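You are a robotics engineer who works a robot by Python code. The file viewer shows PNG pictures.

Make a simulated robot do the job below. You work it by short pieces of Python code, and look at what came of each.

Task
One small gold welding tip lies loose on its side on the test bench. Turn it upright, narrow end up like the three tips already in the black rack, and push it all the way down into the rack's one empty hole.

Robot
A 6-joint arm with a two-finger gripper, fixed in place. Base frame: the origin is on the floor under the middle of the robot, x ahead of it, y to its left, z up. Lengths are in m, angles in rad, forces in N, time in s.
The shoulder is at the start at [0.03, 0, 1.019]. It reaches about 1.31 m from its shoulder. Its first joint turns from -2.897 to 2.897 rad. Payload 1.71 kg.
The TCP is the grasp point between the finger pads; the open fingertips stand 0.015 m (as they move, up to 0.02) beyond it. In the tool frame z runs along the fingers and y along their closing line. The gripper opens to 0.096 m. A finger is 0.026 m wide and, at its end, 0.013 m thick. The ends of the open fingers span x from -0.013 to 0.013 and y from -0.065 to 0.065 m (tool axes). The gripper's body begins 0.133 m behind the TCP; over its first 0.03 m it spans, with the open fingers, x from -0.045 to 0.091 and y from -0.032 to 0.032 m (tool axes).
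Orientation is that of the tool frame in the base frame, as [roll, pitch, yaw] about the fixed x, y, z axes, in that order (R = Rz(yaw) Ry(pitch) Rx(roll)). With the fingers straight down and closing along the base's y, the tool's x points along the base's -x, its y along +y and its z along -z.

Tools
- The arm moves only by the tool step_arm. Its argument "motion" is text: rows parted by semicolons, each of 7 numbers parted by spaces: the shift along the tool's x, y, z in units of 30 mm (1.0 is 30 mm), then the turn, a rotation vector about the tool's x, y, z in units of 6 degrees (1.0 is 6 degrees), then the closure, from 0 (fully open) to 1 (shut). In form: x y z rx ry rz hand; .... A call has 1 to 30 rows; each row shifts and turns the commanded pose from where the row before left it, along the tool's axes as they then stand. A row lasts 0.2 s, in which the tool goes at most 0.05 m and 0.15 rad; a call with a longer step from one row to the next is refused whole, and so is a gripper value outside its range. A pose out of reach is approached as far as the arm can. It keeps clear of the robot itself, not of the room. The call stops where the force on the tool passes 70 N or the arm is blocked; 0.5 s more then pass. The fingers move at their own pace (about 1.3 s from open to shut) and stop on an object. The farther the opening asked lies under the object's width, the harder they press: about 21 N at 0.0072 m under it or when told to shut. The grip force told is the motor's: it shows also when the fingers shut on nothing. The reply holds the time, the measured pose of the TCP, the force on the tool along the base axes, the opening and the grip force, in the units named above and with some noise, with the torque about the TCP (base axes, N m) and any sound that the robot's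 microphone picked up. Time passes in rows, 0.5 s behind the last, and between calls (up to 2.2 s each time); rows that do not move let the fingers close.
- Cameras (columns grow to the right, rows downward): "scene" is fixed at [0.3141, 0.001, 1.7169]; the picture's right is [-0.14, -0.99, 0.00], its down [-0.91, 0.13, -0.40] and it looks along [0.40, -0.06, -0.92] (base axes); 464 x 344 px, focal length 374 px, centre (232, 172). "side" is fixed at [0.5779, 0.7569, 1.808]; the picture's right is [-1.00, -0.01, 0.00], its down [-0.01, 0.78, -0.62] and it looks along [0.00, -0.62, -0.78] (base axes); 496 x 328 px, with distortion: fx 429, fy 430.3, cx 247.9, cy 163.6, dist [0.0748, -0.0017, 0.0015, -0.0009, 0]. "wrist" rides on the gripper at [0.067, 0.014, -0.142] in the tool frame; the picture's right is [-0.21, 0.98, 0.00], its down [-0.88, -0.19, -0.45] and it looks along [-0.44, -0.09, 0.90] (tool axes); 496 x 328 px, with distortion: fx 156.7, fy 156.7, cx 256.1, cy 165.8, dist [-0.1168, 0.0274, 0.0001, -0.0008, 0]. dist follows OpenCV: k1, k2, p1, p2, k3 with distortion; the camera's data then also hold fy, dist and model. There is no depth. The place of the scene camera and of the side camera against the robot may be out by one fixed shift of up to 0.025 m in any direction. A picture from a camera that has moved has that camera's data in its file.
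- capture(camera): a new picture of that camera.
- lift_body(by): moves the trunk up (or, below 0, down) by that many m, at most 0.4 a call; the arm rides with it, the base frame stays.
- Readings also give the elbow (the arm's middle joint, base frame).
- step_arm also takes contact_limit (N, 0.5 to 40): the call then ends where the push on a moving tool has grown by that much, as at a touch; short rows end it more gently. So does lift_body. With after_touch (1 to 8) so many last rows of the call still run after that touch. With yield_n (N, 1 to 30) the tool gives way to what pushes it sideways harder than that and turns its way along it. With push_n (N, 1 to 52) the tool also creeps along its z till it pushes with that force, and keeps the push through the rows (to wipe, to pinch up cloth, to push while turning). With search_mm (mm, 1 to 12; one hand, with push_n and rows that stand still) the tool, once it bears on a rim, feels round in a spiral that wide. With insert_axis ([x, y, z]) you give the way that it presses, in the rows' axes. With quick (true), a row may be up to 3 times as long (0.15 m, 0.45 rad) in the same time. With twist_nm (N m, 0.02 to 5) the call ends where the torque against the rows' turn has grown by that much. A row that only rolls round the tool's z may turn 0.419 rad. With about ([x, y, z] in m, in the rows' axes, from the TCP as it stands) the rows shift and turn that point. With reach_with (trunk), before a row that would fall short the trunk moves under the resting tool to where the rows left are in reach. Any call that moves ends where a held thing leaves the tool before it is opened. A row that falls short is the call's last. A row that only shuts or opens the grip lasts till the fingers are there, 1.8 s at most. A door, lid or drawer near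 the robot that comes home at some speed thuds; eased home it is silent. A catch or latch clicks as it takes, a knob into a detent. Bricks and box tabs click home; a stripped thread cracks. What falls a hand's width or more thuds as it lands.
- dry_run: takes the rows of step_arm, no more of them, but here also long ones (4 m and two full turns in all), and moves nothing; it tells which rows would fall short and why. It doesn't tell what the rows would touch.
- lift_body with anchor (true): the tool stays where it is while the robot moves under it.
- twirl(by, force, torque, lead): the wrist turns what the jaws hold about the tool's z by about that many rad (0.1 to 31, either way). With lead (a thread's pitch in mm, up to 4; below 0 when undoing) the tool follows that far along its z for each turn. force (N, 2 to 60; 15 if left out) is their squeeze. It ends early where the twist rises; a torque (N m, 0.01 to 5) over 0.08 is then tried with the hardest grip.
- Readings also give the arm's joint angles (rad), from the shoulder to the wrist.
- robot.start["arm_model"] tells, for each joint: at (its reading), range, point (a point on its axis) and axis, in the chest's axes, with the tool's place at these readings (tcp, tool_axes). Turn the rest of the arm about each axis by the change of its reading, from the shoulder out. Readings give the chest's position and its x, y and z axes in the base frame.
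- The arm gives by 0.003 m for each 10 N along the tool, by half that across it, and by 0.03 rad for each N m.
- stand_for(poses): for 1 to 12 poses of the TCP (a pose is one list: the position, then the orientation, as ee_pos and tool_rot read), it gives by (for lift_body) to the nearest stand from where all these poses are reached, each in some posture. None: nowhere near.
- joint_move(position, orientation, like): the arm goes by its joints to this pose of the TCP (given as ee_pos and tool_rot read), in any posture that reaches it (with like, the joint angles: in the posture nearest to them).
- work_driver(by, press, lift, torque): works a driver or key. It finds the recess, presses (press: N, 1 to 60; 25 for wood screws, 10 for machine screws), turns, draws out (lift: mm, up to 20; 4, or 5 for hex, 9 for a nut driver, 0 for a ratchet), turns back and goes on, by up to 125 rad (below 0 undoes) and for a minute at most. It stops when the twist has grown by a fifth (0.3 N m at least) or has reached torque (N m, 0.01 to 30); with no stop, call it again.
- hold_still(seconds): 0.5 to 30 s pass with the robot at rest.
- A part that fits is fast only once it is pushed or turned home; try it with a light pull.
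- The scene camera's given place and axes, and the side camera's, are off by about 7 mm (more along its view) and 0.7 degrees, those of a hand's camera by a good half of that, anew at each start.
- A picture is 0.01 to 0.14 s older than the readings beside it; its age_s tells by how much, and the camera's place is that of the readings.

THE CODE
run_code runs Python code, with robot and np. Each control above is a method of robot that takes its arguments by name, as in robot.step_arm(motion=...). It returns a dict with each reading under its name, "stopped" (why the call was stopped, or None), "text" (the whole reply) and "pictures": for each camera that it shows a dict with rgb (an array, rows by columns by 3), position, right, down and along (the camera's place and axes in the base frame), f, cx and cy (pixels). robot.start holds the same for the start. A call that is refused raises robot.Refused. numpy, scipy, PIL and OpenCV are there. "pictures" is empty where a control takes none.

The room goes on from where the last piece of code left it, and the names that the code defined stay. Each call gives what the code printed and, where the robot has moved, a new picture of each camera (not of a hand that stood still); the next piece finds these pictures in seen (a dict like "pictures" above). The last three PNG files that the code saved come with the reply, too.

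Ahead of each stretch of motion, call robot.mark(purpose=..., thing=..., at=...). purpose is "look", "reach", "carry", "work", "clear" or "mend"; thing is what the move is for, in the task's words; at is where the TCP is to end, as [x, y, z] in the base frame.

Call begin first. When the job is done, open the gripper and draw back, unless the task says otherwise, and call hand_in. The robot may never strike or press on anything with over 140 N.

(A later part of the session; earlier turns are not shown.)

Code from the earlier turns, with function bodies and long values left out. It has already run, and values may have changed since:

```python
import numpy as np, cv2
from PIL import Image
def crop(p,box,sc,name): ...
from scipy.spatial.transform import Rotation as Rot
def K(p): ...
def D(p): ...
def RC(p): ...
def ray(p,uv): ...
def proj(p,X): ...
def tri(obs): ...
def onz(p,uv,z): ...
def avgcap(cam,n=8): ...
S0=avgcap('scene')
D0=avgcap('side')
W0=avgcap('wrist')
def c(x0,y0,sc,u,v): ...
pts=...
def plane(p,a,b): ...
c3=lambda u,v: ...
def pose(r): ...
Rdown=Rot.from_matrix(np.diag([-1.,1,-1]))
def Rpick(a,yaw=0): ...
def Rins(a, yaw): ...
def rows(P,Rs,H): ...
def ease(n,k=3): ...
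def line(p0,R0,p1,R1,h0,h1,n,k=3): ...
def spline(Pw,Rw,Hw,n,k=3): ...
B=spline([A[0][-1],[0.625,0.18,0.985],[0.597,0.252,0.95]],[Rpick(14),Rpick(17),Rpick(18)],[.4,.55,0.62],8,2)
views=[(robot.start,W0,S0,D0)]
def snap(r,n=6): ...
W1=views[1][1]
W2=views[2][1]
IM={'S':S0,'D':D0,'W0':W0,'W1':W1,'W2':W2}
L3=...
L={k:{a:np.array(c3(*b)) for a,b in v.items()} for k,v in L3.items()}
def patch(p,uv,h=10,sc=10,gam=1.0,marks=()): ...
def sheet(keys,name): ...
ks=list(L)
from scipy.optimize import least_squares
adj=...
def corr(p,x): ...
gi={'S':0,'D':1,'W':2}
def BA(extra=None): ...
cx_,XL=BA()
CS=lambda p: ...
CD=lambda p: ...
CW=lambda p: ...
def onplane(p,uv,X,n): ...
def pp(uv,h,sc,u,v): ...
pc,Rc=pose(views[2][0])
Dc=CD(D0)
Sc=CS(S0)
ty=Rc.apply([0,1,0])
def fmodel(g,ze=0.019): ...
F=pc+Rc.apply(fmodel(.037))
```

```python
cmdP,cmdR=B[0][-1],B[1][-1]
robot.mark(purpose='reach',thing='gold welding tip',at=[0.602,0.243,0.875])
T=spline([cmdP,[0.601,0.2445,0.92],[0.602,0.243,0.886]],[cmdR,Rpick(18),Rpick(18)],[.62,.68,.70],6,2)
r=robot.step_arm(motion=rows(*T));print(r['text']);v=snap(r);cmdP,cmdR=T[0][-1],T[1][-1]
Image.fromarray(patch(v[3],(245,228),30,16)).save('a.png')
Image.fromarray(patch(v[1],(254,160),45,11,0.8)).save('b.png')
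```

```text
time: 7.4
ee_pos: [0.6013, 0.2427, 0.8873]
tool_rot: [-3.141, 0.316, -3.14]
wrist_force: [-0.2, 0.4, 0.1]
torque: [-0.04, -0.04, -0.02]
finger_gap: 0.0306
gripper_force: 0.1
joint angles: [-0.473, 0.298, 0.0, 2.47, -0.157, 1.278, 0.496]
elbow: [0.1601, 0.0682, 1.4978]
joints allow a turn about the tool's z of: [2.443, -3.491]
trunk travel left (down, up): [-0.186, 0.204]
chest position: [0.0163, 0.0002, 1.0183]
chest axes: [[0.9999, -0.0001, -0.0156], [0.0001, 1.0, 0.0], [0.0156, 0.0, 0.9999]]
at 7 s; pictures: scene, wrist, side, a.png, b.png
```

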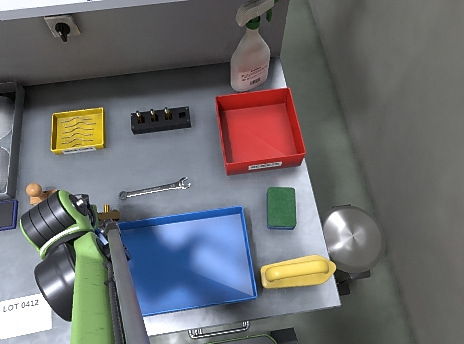

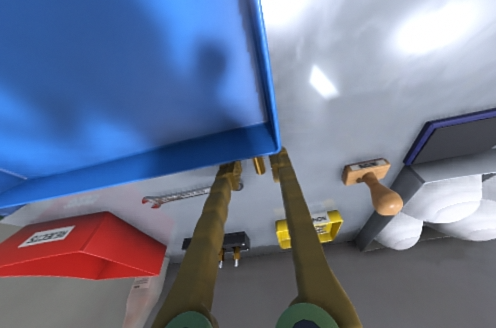

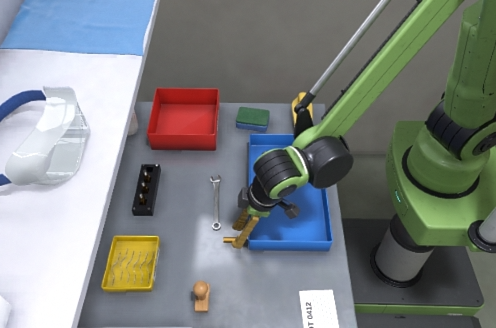

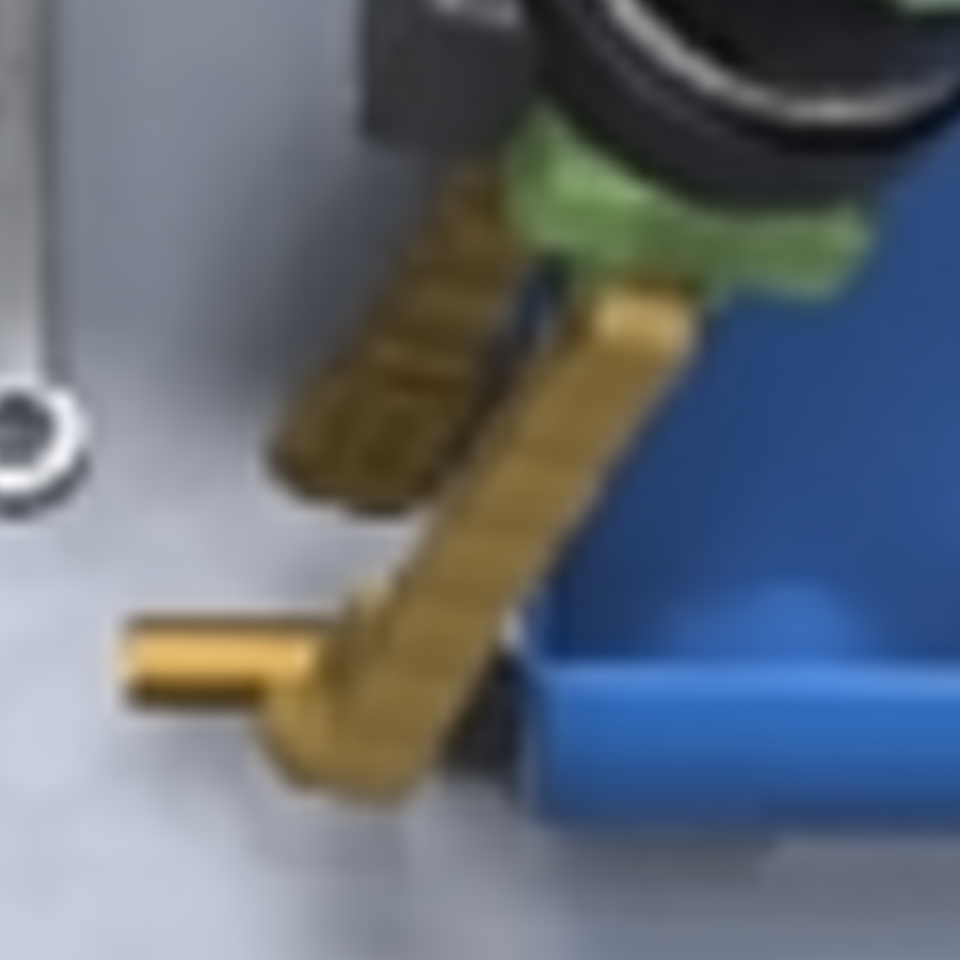

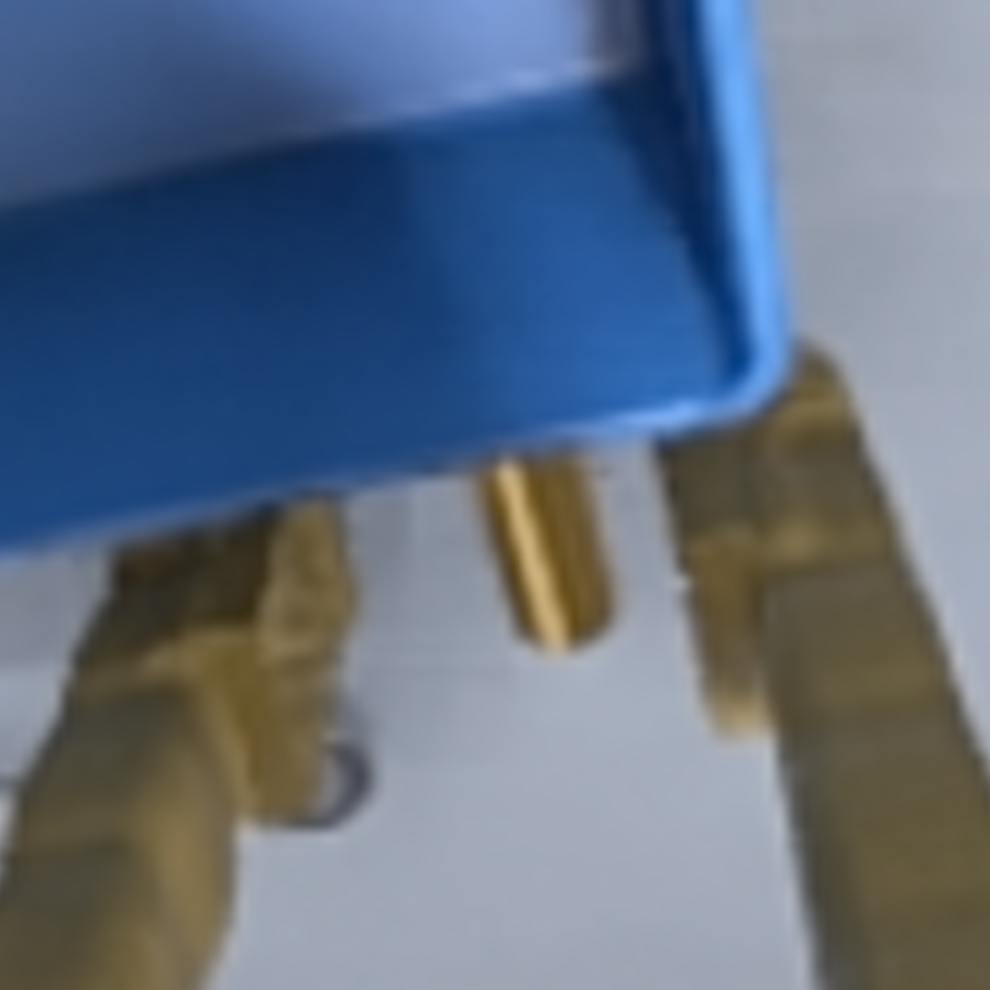

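```python
robot.mark(purpose='reach',thing='gold welding tip',at=[0.604,0.245,0.873])
P=[cmdP]+[np.array(q) for q in [[0.603,0.2441,0.882],[0.6037,0.245,0.878],[0.6041,0.245,0.876],[0.6044,0.245,0.8745],[0.6047,0.245,0.873],[0.605,0.245,0.8715],[0.6053,0.245,0.870],[0.6056,0.245,0.8685],[0.6059,0.245,0.867]]]
r=robot.step_arm(motion=rows(P,[cmdR]*len(P),[.70]*len(P)),contact_limit=3);print(r['text']);v=snap(r)
Image.fromarray(patch(v[3],(245,228),30,16)).save('a.png')
Image.fromarray(patch(v[1],(254,160),45,11,0.8)).save('b.png')
```

```text
time: 9.7
ee_pos: [0.6042, 0.2444, 0.8724]
tool_rot: [-3.141, 0.313, -3.141]
wrist_force: [1.1, 0.7, 0.8]
torque: [-0.03, 0.02, -0.02]
finger_gap: 0.0277
gripper_force: 0.1
joint angles: [-0.471, 0.337, 0.0, 2.506, -0.154, 1.278, 0.494]
elbow: [0.179, 0.0741, 1.487]
joints allow a turn about the tool's z of: [2.443, -3.491]
trunk travel left (down, up): [-0.186, 0.204]
chest position: [0.0164, 0.0003, 1.0183]
chest axes: [[0.9999, -0.0001, -0.0157], [0.0001, 1.0, -0.0001], [0.0157, 0.0001, 0.9999]]
stopped in row 9: the force on the tool changed by as much as was asked; the commanded pose now lies on the row's line, as far along as the tool got
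at 10 s; pictures: scene, wrist, side, a.png, b.png
```

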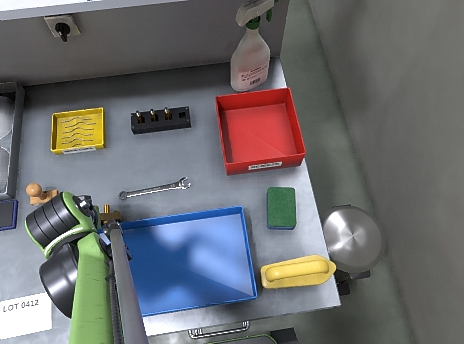

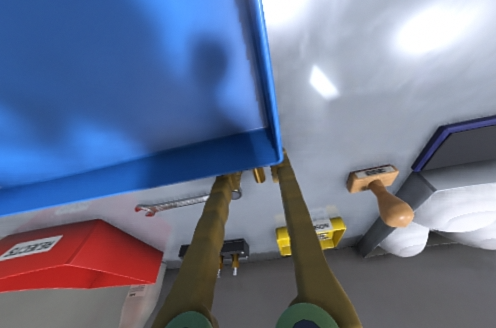

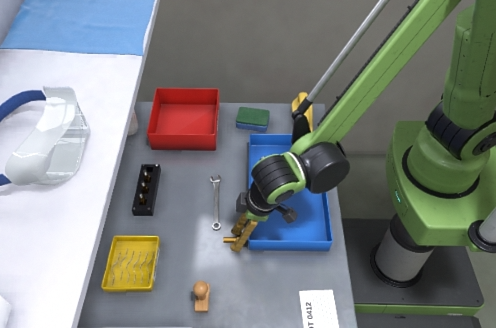

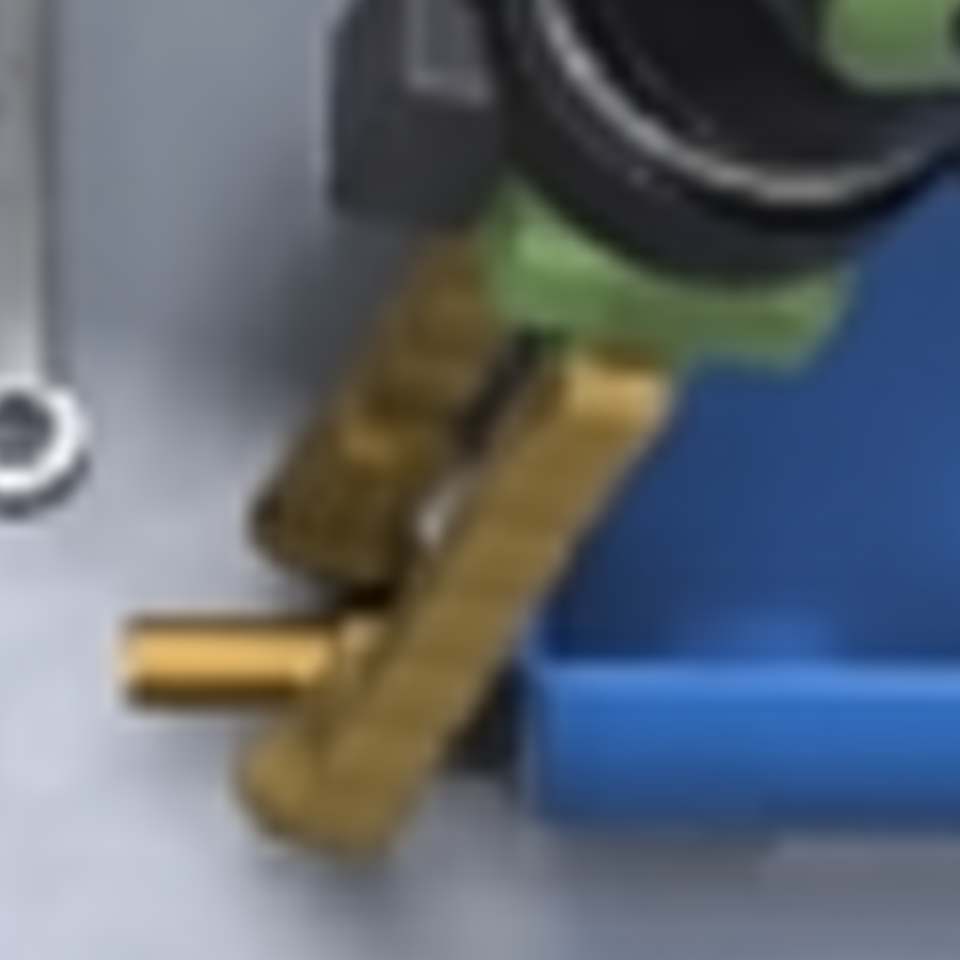

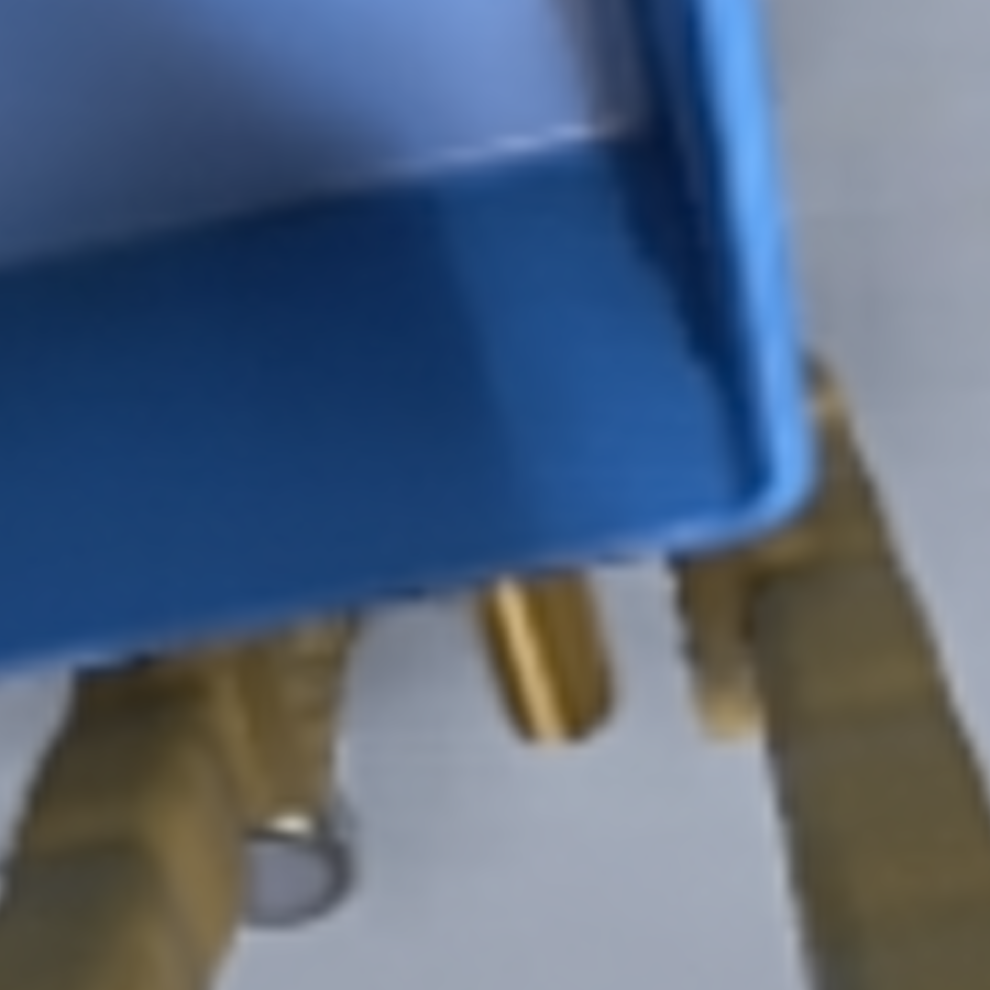

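```python
robot.mark(purpose='reach',thing='gold welding tip',at=[0.604,0.245,0.873])
pg=np.array(r['ee_pos'])
P=[pg,pg+[0,0,0.0006],pg+[0,0,0.0006],pg+[0,0,0.0006]]
r=robot.step_arm(motion=rows(P,[cmdR]*4,[.7,.78,1,1]));print(r['text']);v=snap(r)
Image.fromarray(patch(v[3],(245,228),30,16)).save('a.png')
Image.fromarray(patch(v[1],(254,160),45,11,0.8)).save('b.png')
```

```text
time: 11.5
ee_pos: [0.6042, 0.2444, 0.8729]
tool_rot: [-3.141, 0.312, -3.141]
wrist_force: [-0.2, -0.3, -0.1]
mean force: [-0.05, -0.06, -0.23]
torque: [0.0, -0.03, -0.01]
finger_gap: 0.0147
gripper_force: 20.4
joint angles: [-0.471, 0.335, 0.0, 2.503, -0.152, 1.279, 0.492]
elbow: [0.1759, 0.0719, 1.491]
joints allow a turn about the tool's z of: [2.443, -3.491]
trunk travel left (down, up): [-0.186, 0.204]
chest position: [0.0164, 0.0002, 1.0183]
chest axes: [[0.9999, -0.0001, -0.0157], [0.0001, 1.0, -0.0001], [0.0157, 0.0001, 0.9999]]
at 12 s; pictures: scene, wrist, side, a.png, b.png
```

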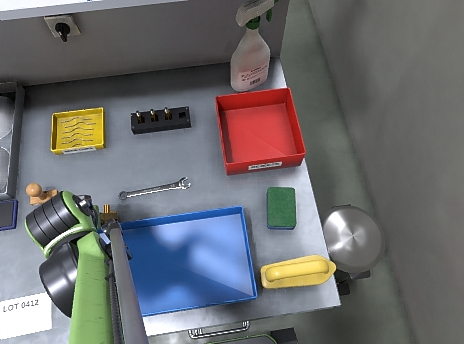

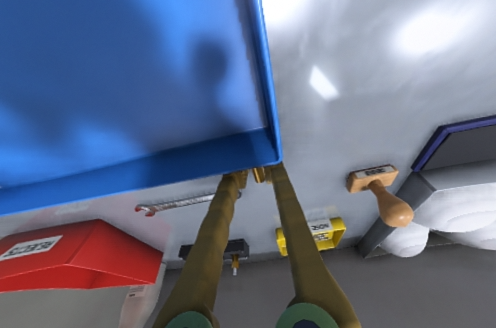

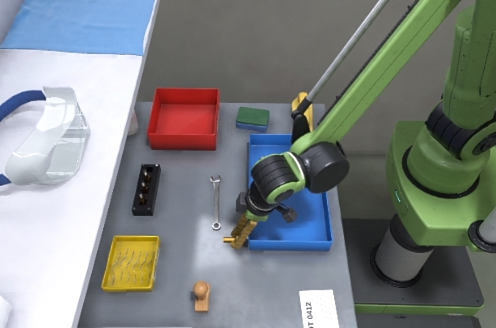

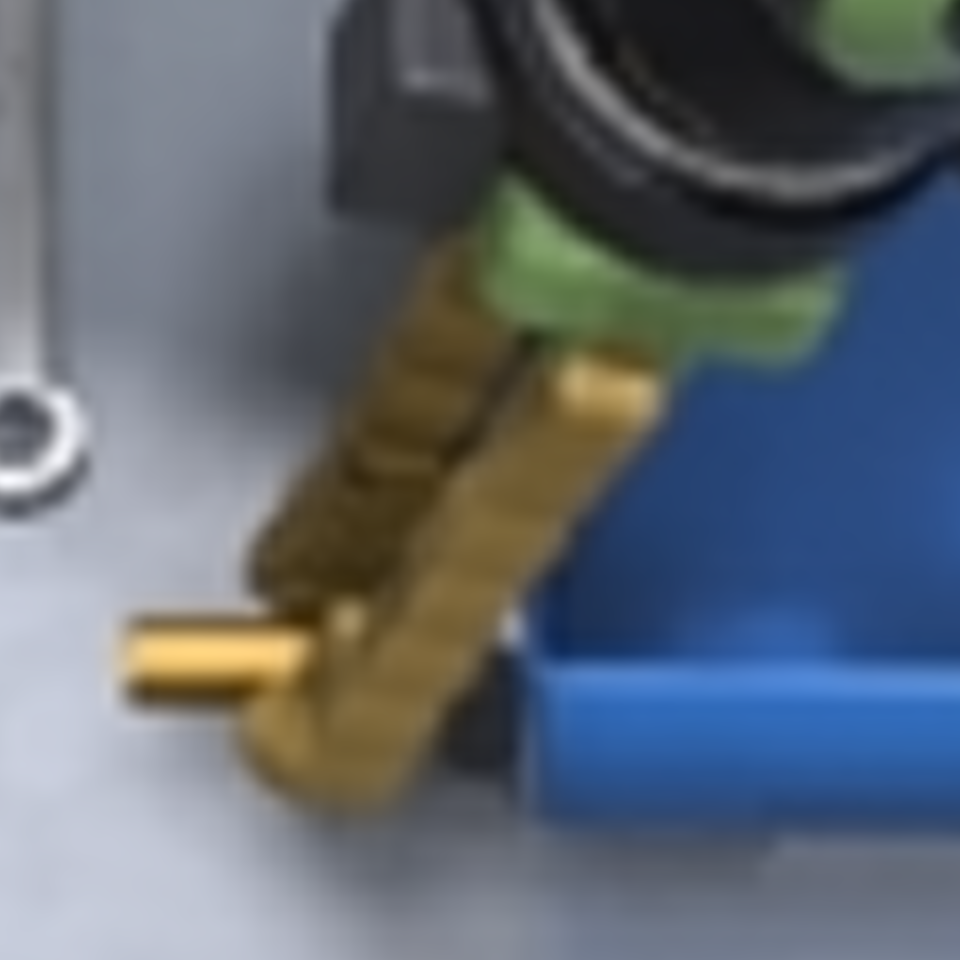

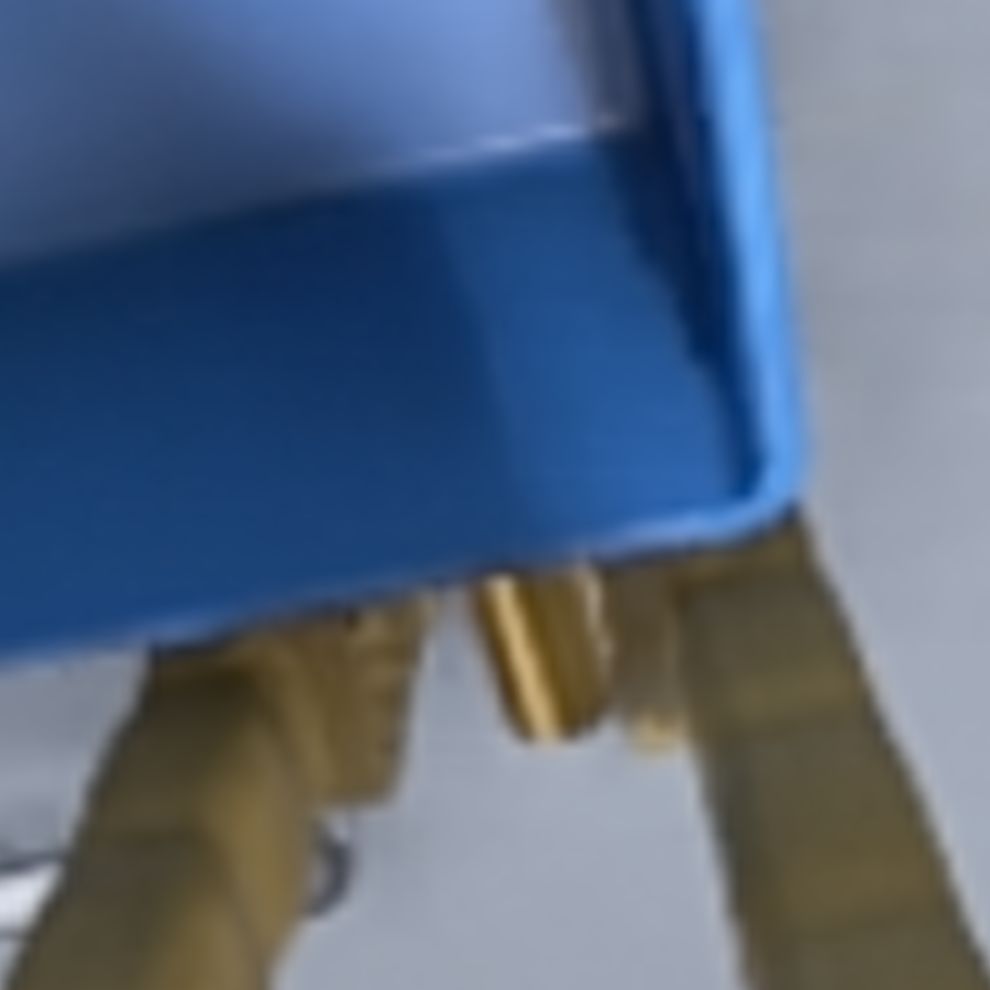

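```python
rg=r;pg,Rg=pose(rg)
def Rj(j1,j4,j5,j6): return Rot.from_euler('z',-j1)*Rot.from_euler('x',j4)*Rot.from_euler('y',j5-np.pi/2)*Rdown*Rot.from_euler('z',j6)
def wj(p,R):
    w=p-0.252*R.apply([0,0,1]);j1=-np.arctan2(w[1],w[0]-0.03)
    z=Rot.from_euler('z',j1).apply(R.apply([0,0,1]));j5=np.arccos(z[0]);j4=np.arctan2(z[1],-z[2])
    j6=(Rj(j1,j4,j5,0).inv()*R).as_rotvec()[2];return w,np.array([j1,j4,j5,j6])
print(wj(pg,Rg),rg['joint angles'])
print(wj(np.array([0.837,0.04,0.893]),Rins(18,10)))
def armpts(r):
    p,R=pose(r);w,j=wj(p,R);Z=Rot.from_euler('z',-j[0]);th=np.linspace(0,2*np.pi,40)
    c1=[w+Z.apply([-0.1+0.05*np.cos(t),y,0.05*np.sin(t)]) for t in th for y in(0.0,0.06)]
    Z2=Z*Rot.from_euler('x',j[1])
    return np.array(c1+[w+Z2.apply([0.04*np.cos(t),y,0.04*np.sin(t)]) for t in th for y in(-.04,.04)]),w
ims=[]
for vv in (views[1],views[2]):
    X,w=armpts(vv[0]);row=[]
    for pic,C in((vv[3],Dc),(vv[2],Sc)):
        row.append(patch(pic,proj(C,X).mean(0),80,4,0.7,marks=proj(C,X)))
    ims.append(np.hstack(row))
Image.fromarray(np.vstack(ims)).save('a.png')
```

```text
(array([0.5268, 0.2445, 1.1127]), array([-0.4573, -0.1418,  1.292 ,  0.4768])) [-0.471, 0.335, 0.0, 2.503, -0.152, 1.279, 0.492]
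(array([ 0.601 , -0.0016,  0.9709]), array([0.0028, 0.4975, 0.3593, 2.616 ]))
at 12 s; pictures: a.png
```

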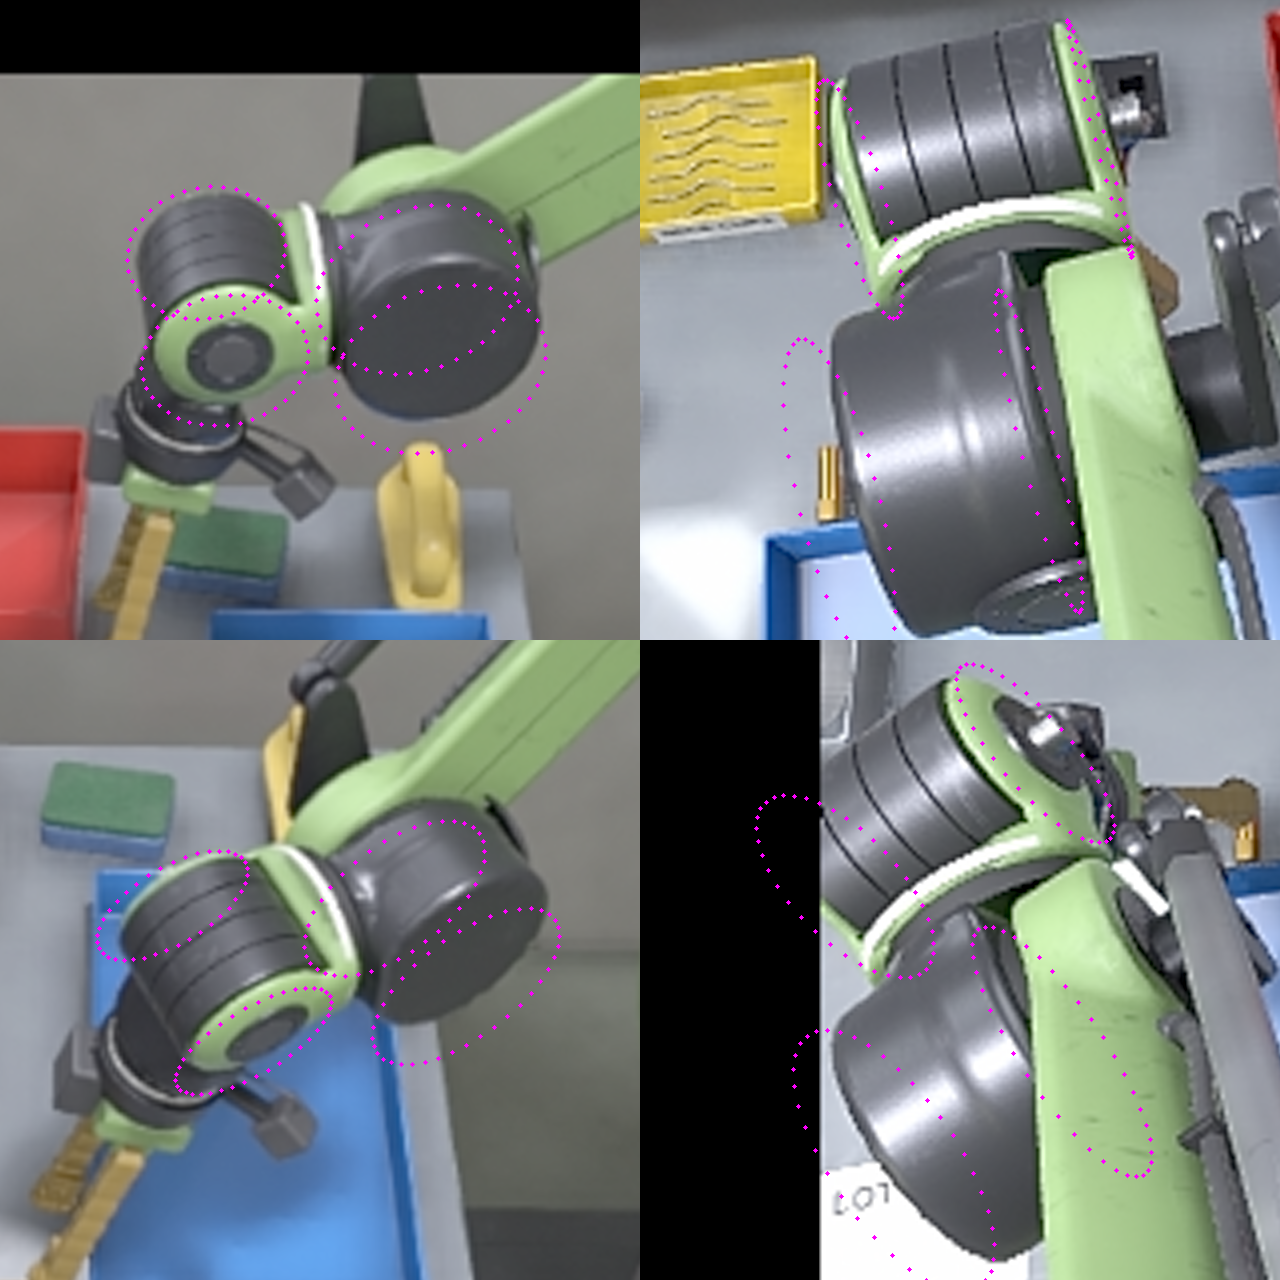

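```python
robot.mark(purpose='carry',thing='gold welding tip',at=[0.837,0.042,0.935])
T=spline([pg,pg+[0.006,0,0.025],pg+[0.02,-0.005,0.07]],[cmdR]*3,[1,1,1],6,2)
r=robot.step_arm(motion=rows(*T));print(r['text']);v=snap(r);cmdP=T[0][-1]
Image.fromarray(patch(v[3],proj(Dc,cmdP)[0],25,18)).save('a.png')
Image.fromarray(patch(v[1],(254,160),45,11,0.8)).save('b.png')
Image.fromarray(patch(v[2],proj(Sc,cmdP)[0],25,18)).save('c.png')
```

```text
time: 13.1
ee_pos: [0.6264, 0.2392, 0.941]
tool_rot: [3.141, 0.314, 3.141]
wrist_force: [0.6, 0.7, -0.8]
torque: [0.0, 0.03, 0.0]
finger_gap: 0.0147
gripper_force: 20.5
joint angles: [-0.447, 0.234, 0.0, 2.32, -0.147, 1.274, 0.469]
elbow: [0.136, 0.0508, 1.5041]
joints allow a turn about the tool's z of: [2.443, -3.316]
trunk travel left (down, up): [-0.186, 0.204]
chest position: [0.0163, 0.0001, 1.0183]
chest axes: [[0.9999, -0.0001, -0.0156], [0.0001, 1.0, 0.0], [0.0156, 0.0, 0.9999]]
at 13 s; pictures: scene, wrist, side, a.png, b.png, c.png
```

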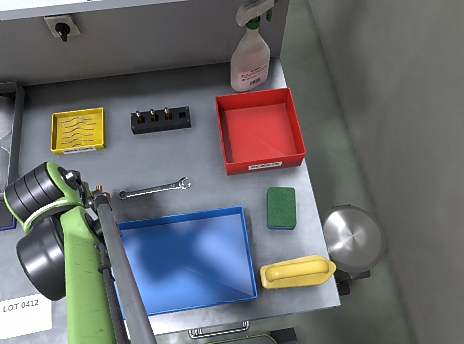

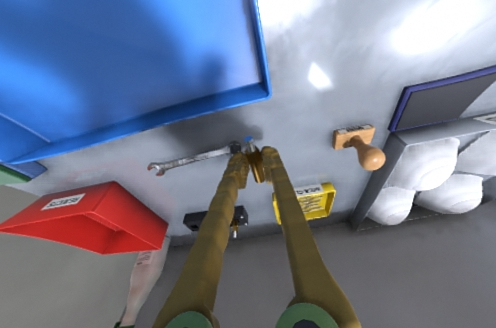

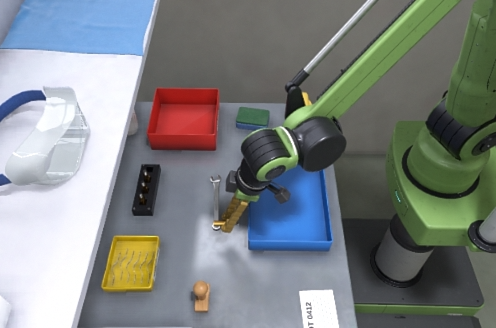

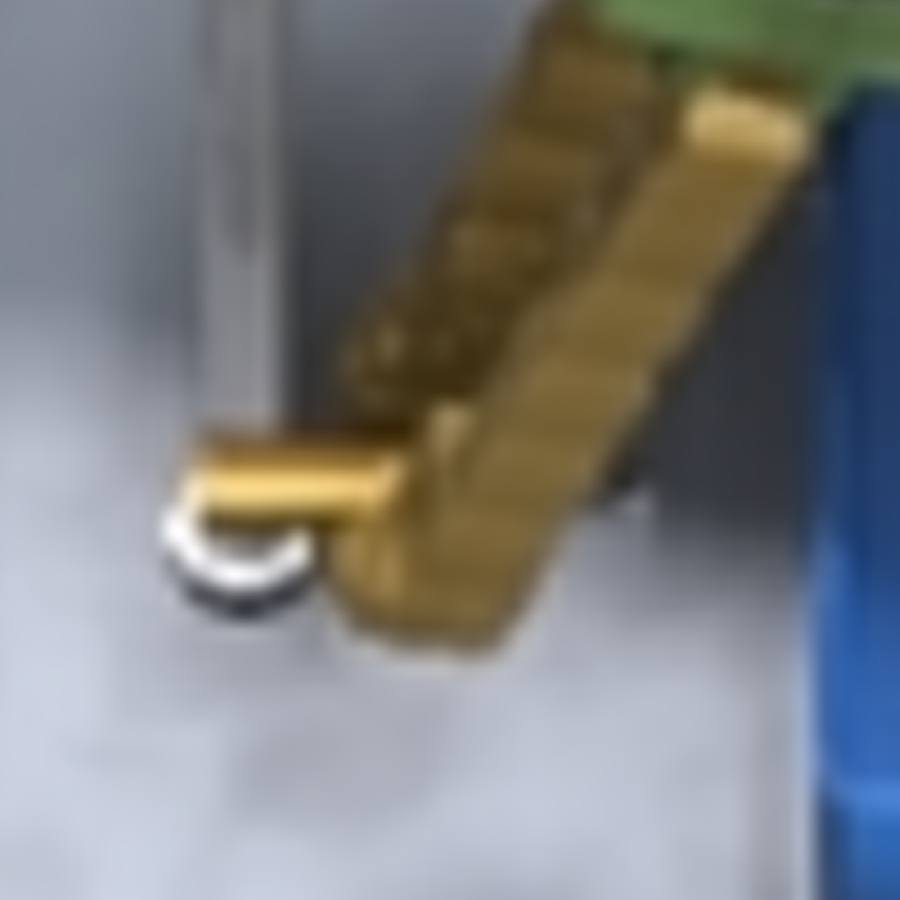

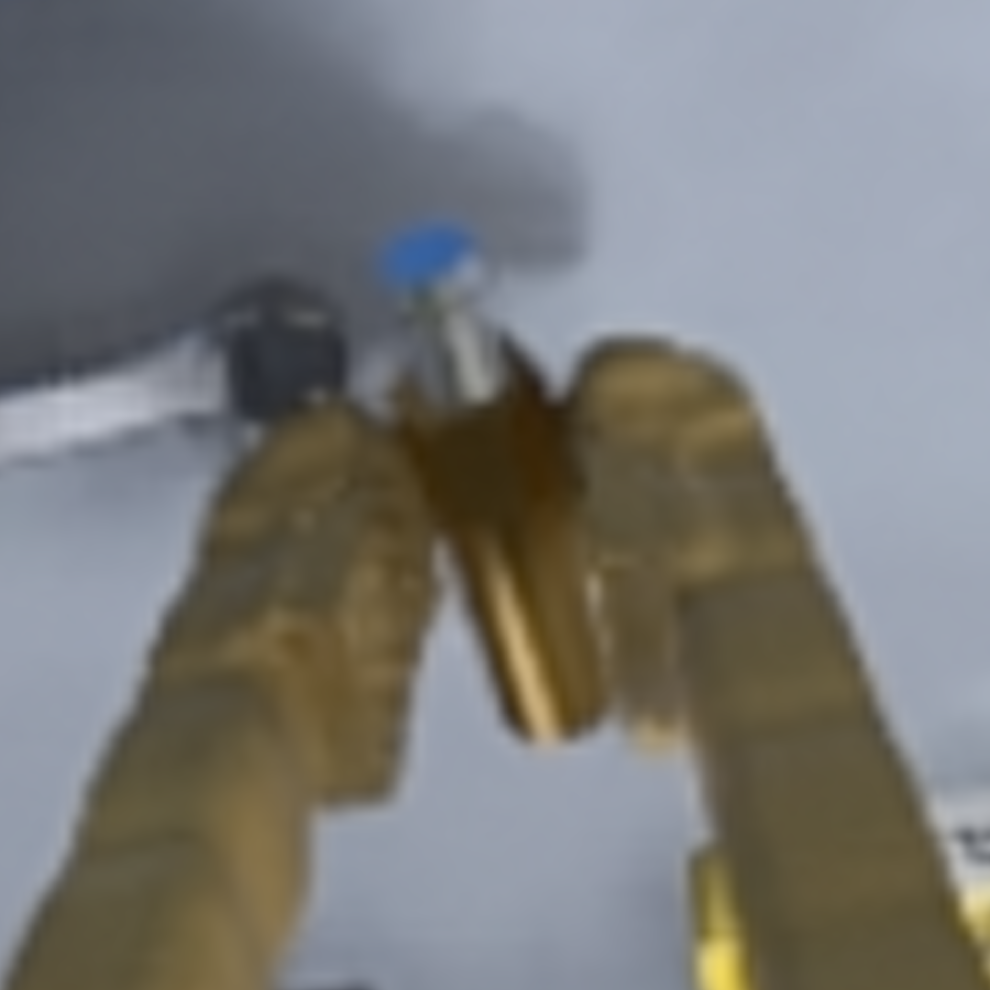

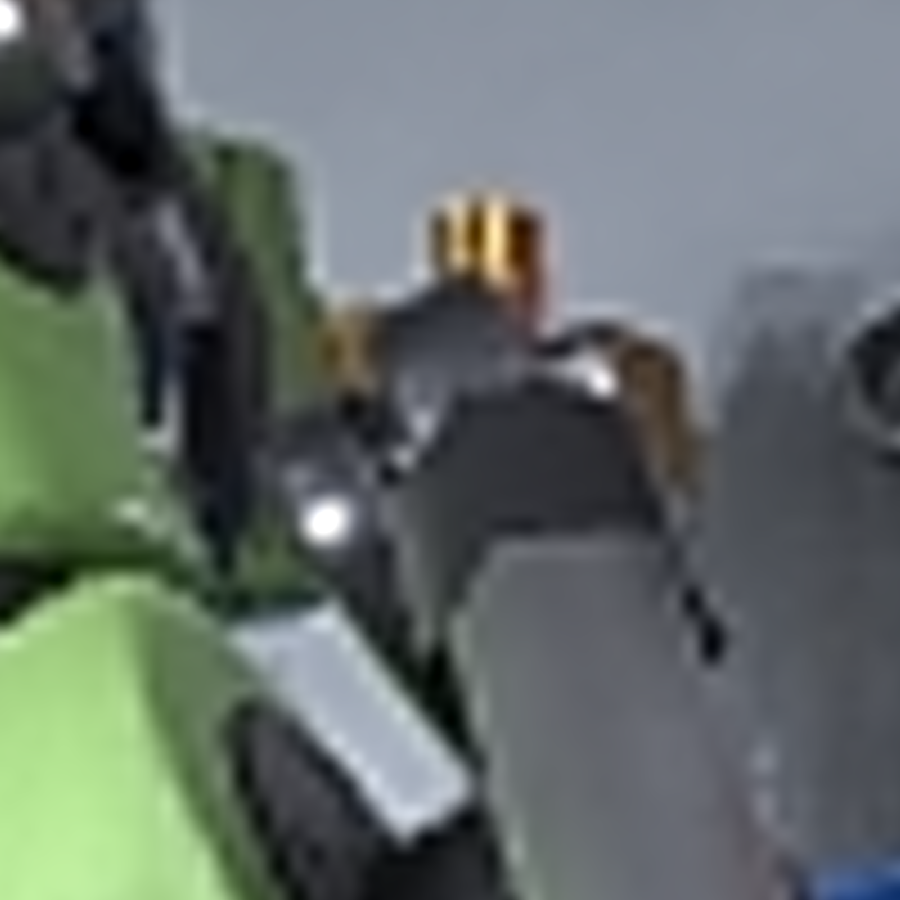

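```python
base_t=Rg.inv().apply(np.array([0.6384,0.2444,0.8625])-pg);print(base_t)
Ri=Rins(18,10);hole=np.array([0.8475,0.0433,0.8804])
pe=hole+[0,0,0.022]-Ri.apply(base_t);print(pe,Ri.apply(Rg.inv().apply([-1,0,0])))
ja=wj(cmdP,cmdR)[1];jb=wj(pe,Ri)[1]
n=26;t=ease(n,2)
ctrl=np.array([cmdP,cmdP+[0.03,-0.05,0.06],pe+[-0.07,0.0,0.06],pe])
P=[sum(b*q for b,q in zip([(1-u)**3,3*u*(1-u)**2,3*u*u*(1-u),u**3],ctrl)) for u in t]
Rs=[Rj(*(ja+(jb-ja)*u)) for u in t]
print(max((Rs[i].inv()*Rs[i+1]).magnitude() for i in range(n)))
for p,R in list(zip(P,Rs))[::3]:print(p,wj(p,R),p+R.apply([.091,.014,-.142]))
m=rows(P,Rs,[1]*(n+1));t_=robot.dry_run(motion=m)['text'];print(t_)
if t_.startswith('every'):
    robot.mark(purpose='carry',thing='gold welding tip',at=list(pe))
    r=robot.step_arm(motion=m);print(r['text']);v=snap(r,8);cmdP,cmdR=P[-1],Rs[-1]
    Image.fromarray(patch(v[3],proj(Dc,hole+[0,0,.02])[0],25,18,.7)).save('a.png')
    Image.fromarray(patch(v[1],(254,180),55,9,0.7)).save('b.png')
    Image.fromarray(patch(v[2],proj(Sc,hole+[0,0,.02])[0],25,18,.7)).save('c.png')
```

```text
[-0.0294 -0.      0.0204]
[0.8373 0.0415 0.9366] [ 0.0022 -0.      1.    ]
0.1296349858177652
[0.6242 0.2394 0.9429] (array([0.5463, 0.2394, 1.1826]), array([-0.4342, -0.1358,  1.2866,  0.4536])) [0.4938 0.2534 1.0498]
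[0.6334 0.225  0.9565] (array([0.5436, 0.2086, 1.1914]), array([-0.3858, -0.079 ,  1.2083,  0.6214])) [0.5023 0.2503 1.0605]
[0.6526 0.1976 0.9719] (array([0.5432, 0.1597, 1.1957]), array([-0.3017,  0.0165,  1.0934,  0.8582])) [0.5262 0.2382 1.0768]
[0.6772 0.1659 0.9813] (array([0.5465, 0.111 , 1.1896]), array([-0.2117,  0.125 ,  0.9848,  1.0836])) [0.5604 0.2161 1.0929]
[0.7057 0.1326 0.9848] (array([0.5527, 0.0663, 1.1738]), array([-0.1262,  0.2415,  0.8824,  1.3081])) [0.6004 0.1839 1.107 ]
[0.7365 0.1007 0.9827] (array([0.5613, 0.0291, 1.1491]), array([-0.0548,  0.3563,  0.7815,  1.5442])) [0.6414 0.1435 1.116 ]
[0.7682 0.0731 0.9751] (array([0.5717, 0.0028, 1.1163]), array([-0.0052,  0.4563,  0.6743,  1.8042])) [0.6788 0.0983 1.1166]
[0.7993 0.0527 0.9621] (array([ 0.5837, -0.0097,  1.0766]), array([0.0175, 0.5236, 0.5524, 2.1024])) [0.709  0.054  1.1052]
[0.8284 0.0423 0.9438] (array([ 0.5968, -0.0056,  1.0309]), array([0.0099, 0.5224, 0.4099, 2.4699])) [0.7297 0.018  1.0792]
every row is in reach
time: 16.5
ee_pos: [0.7307, 0.105, 0.9808]
tool_rot: [2.348, -0.293, 1.688]
wrist_force: [0.4, -0.1, -0.2]
torque: [-0.01, -0.01, -0.03]
finger_gap: 0.0003
gripper_force: 19.8
joint angles: [-0.066, 0.218, 0.0, 2.423, 0.346, 0.78, 1.496]
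elbow: [0.1406, 0.0085, 1.5072]
joints allow a turn about the tool's z of: [1.396, -4.363]
trunk travel left (down, up): [-0.186, 0.204]
chest position: [0.0162, 0.0002, 1.0183]
chest axes: [[0.9999, 0.0, -0.0155], [0.0, 1.0, 0.0], [0.0155, 0.0, 0.9999]]
heard: thud
stopped in row 15: the held thing left the tool; the commanded pose is now the measured one
at 18 s; pictures: scene, wrist, side, a.png, b.png, c.png
```

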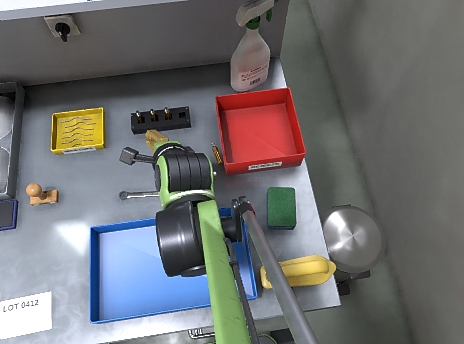

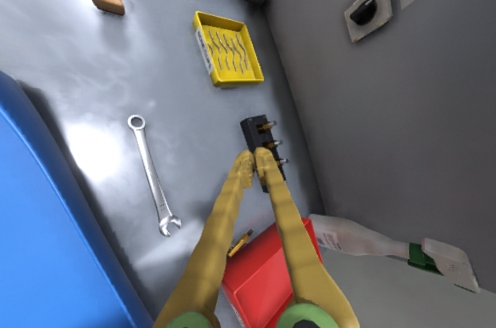

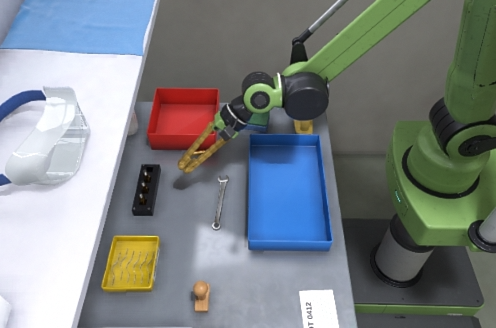

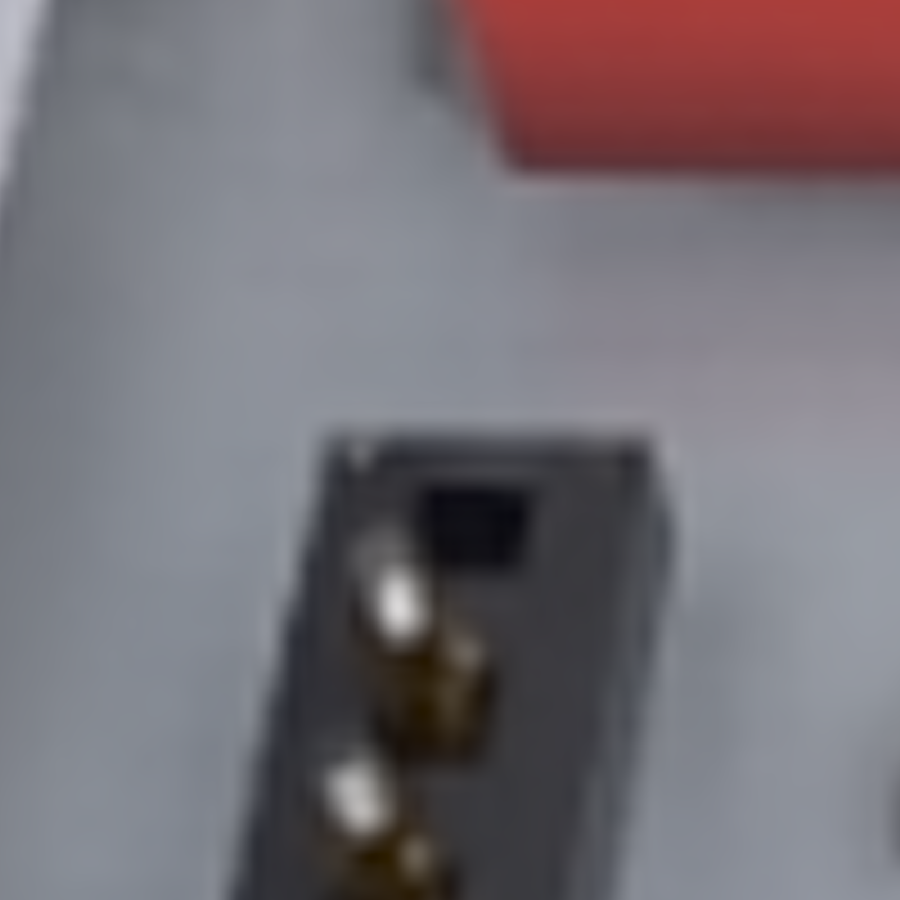

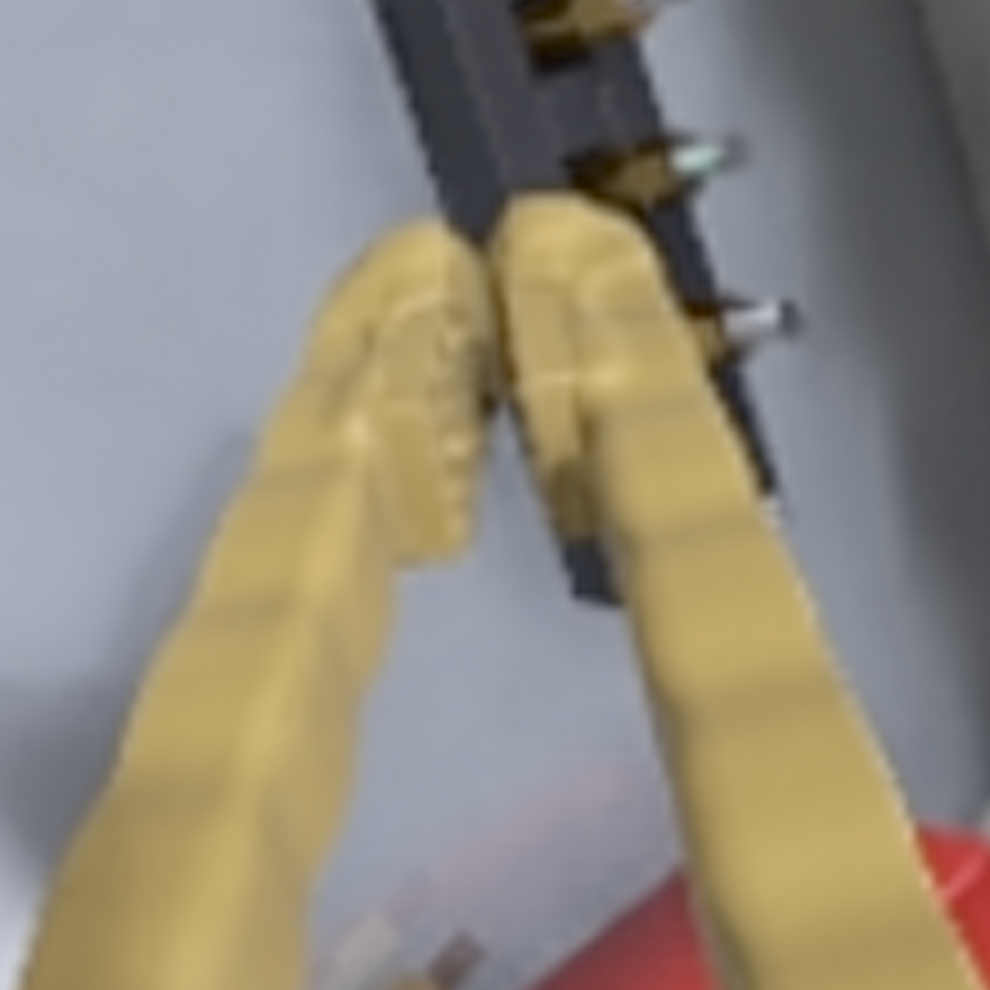

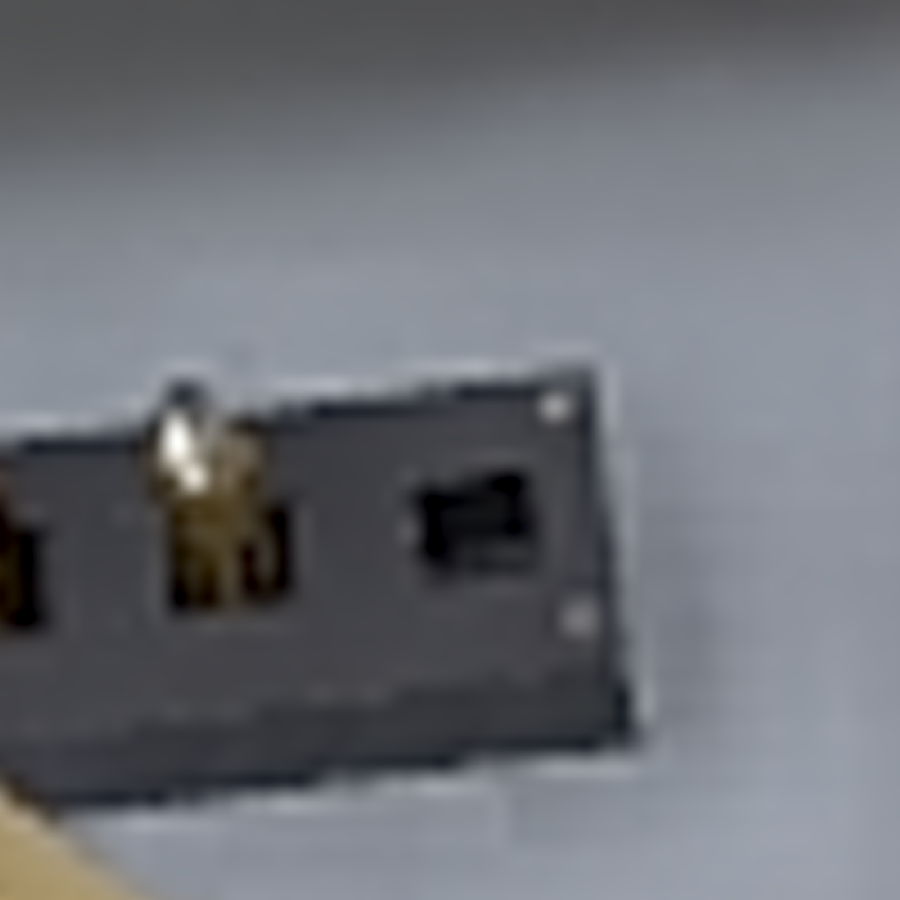

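```python
v_old=v;v=snap(r,8);vd=v
Image.fromarray(np.hstack([patch(v_old[2],(218,155),24,14,.8),patch(v[2],(218,155),24,14,.8)])).save('a.png')
Image.fromarray(np.hstack([patch(v_old[1],(242,245),30,12,0.7),patch(v[1],(242,245),30,12,0.7)])).save('b.png')
crop(v[1],(0,0,496,328),3,'c.png')
```

```text
at 18 s; pictures: a.png, b.png, c.png
```

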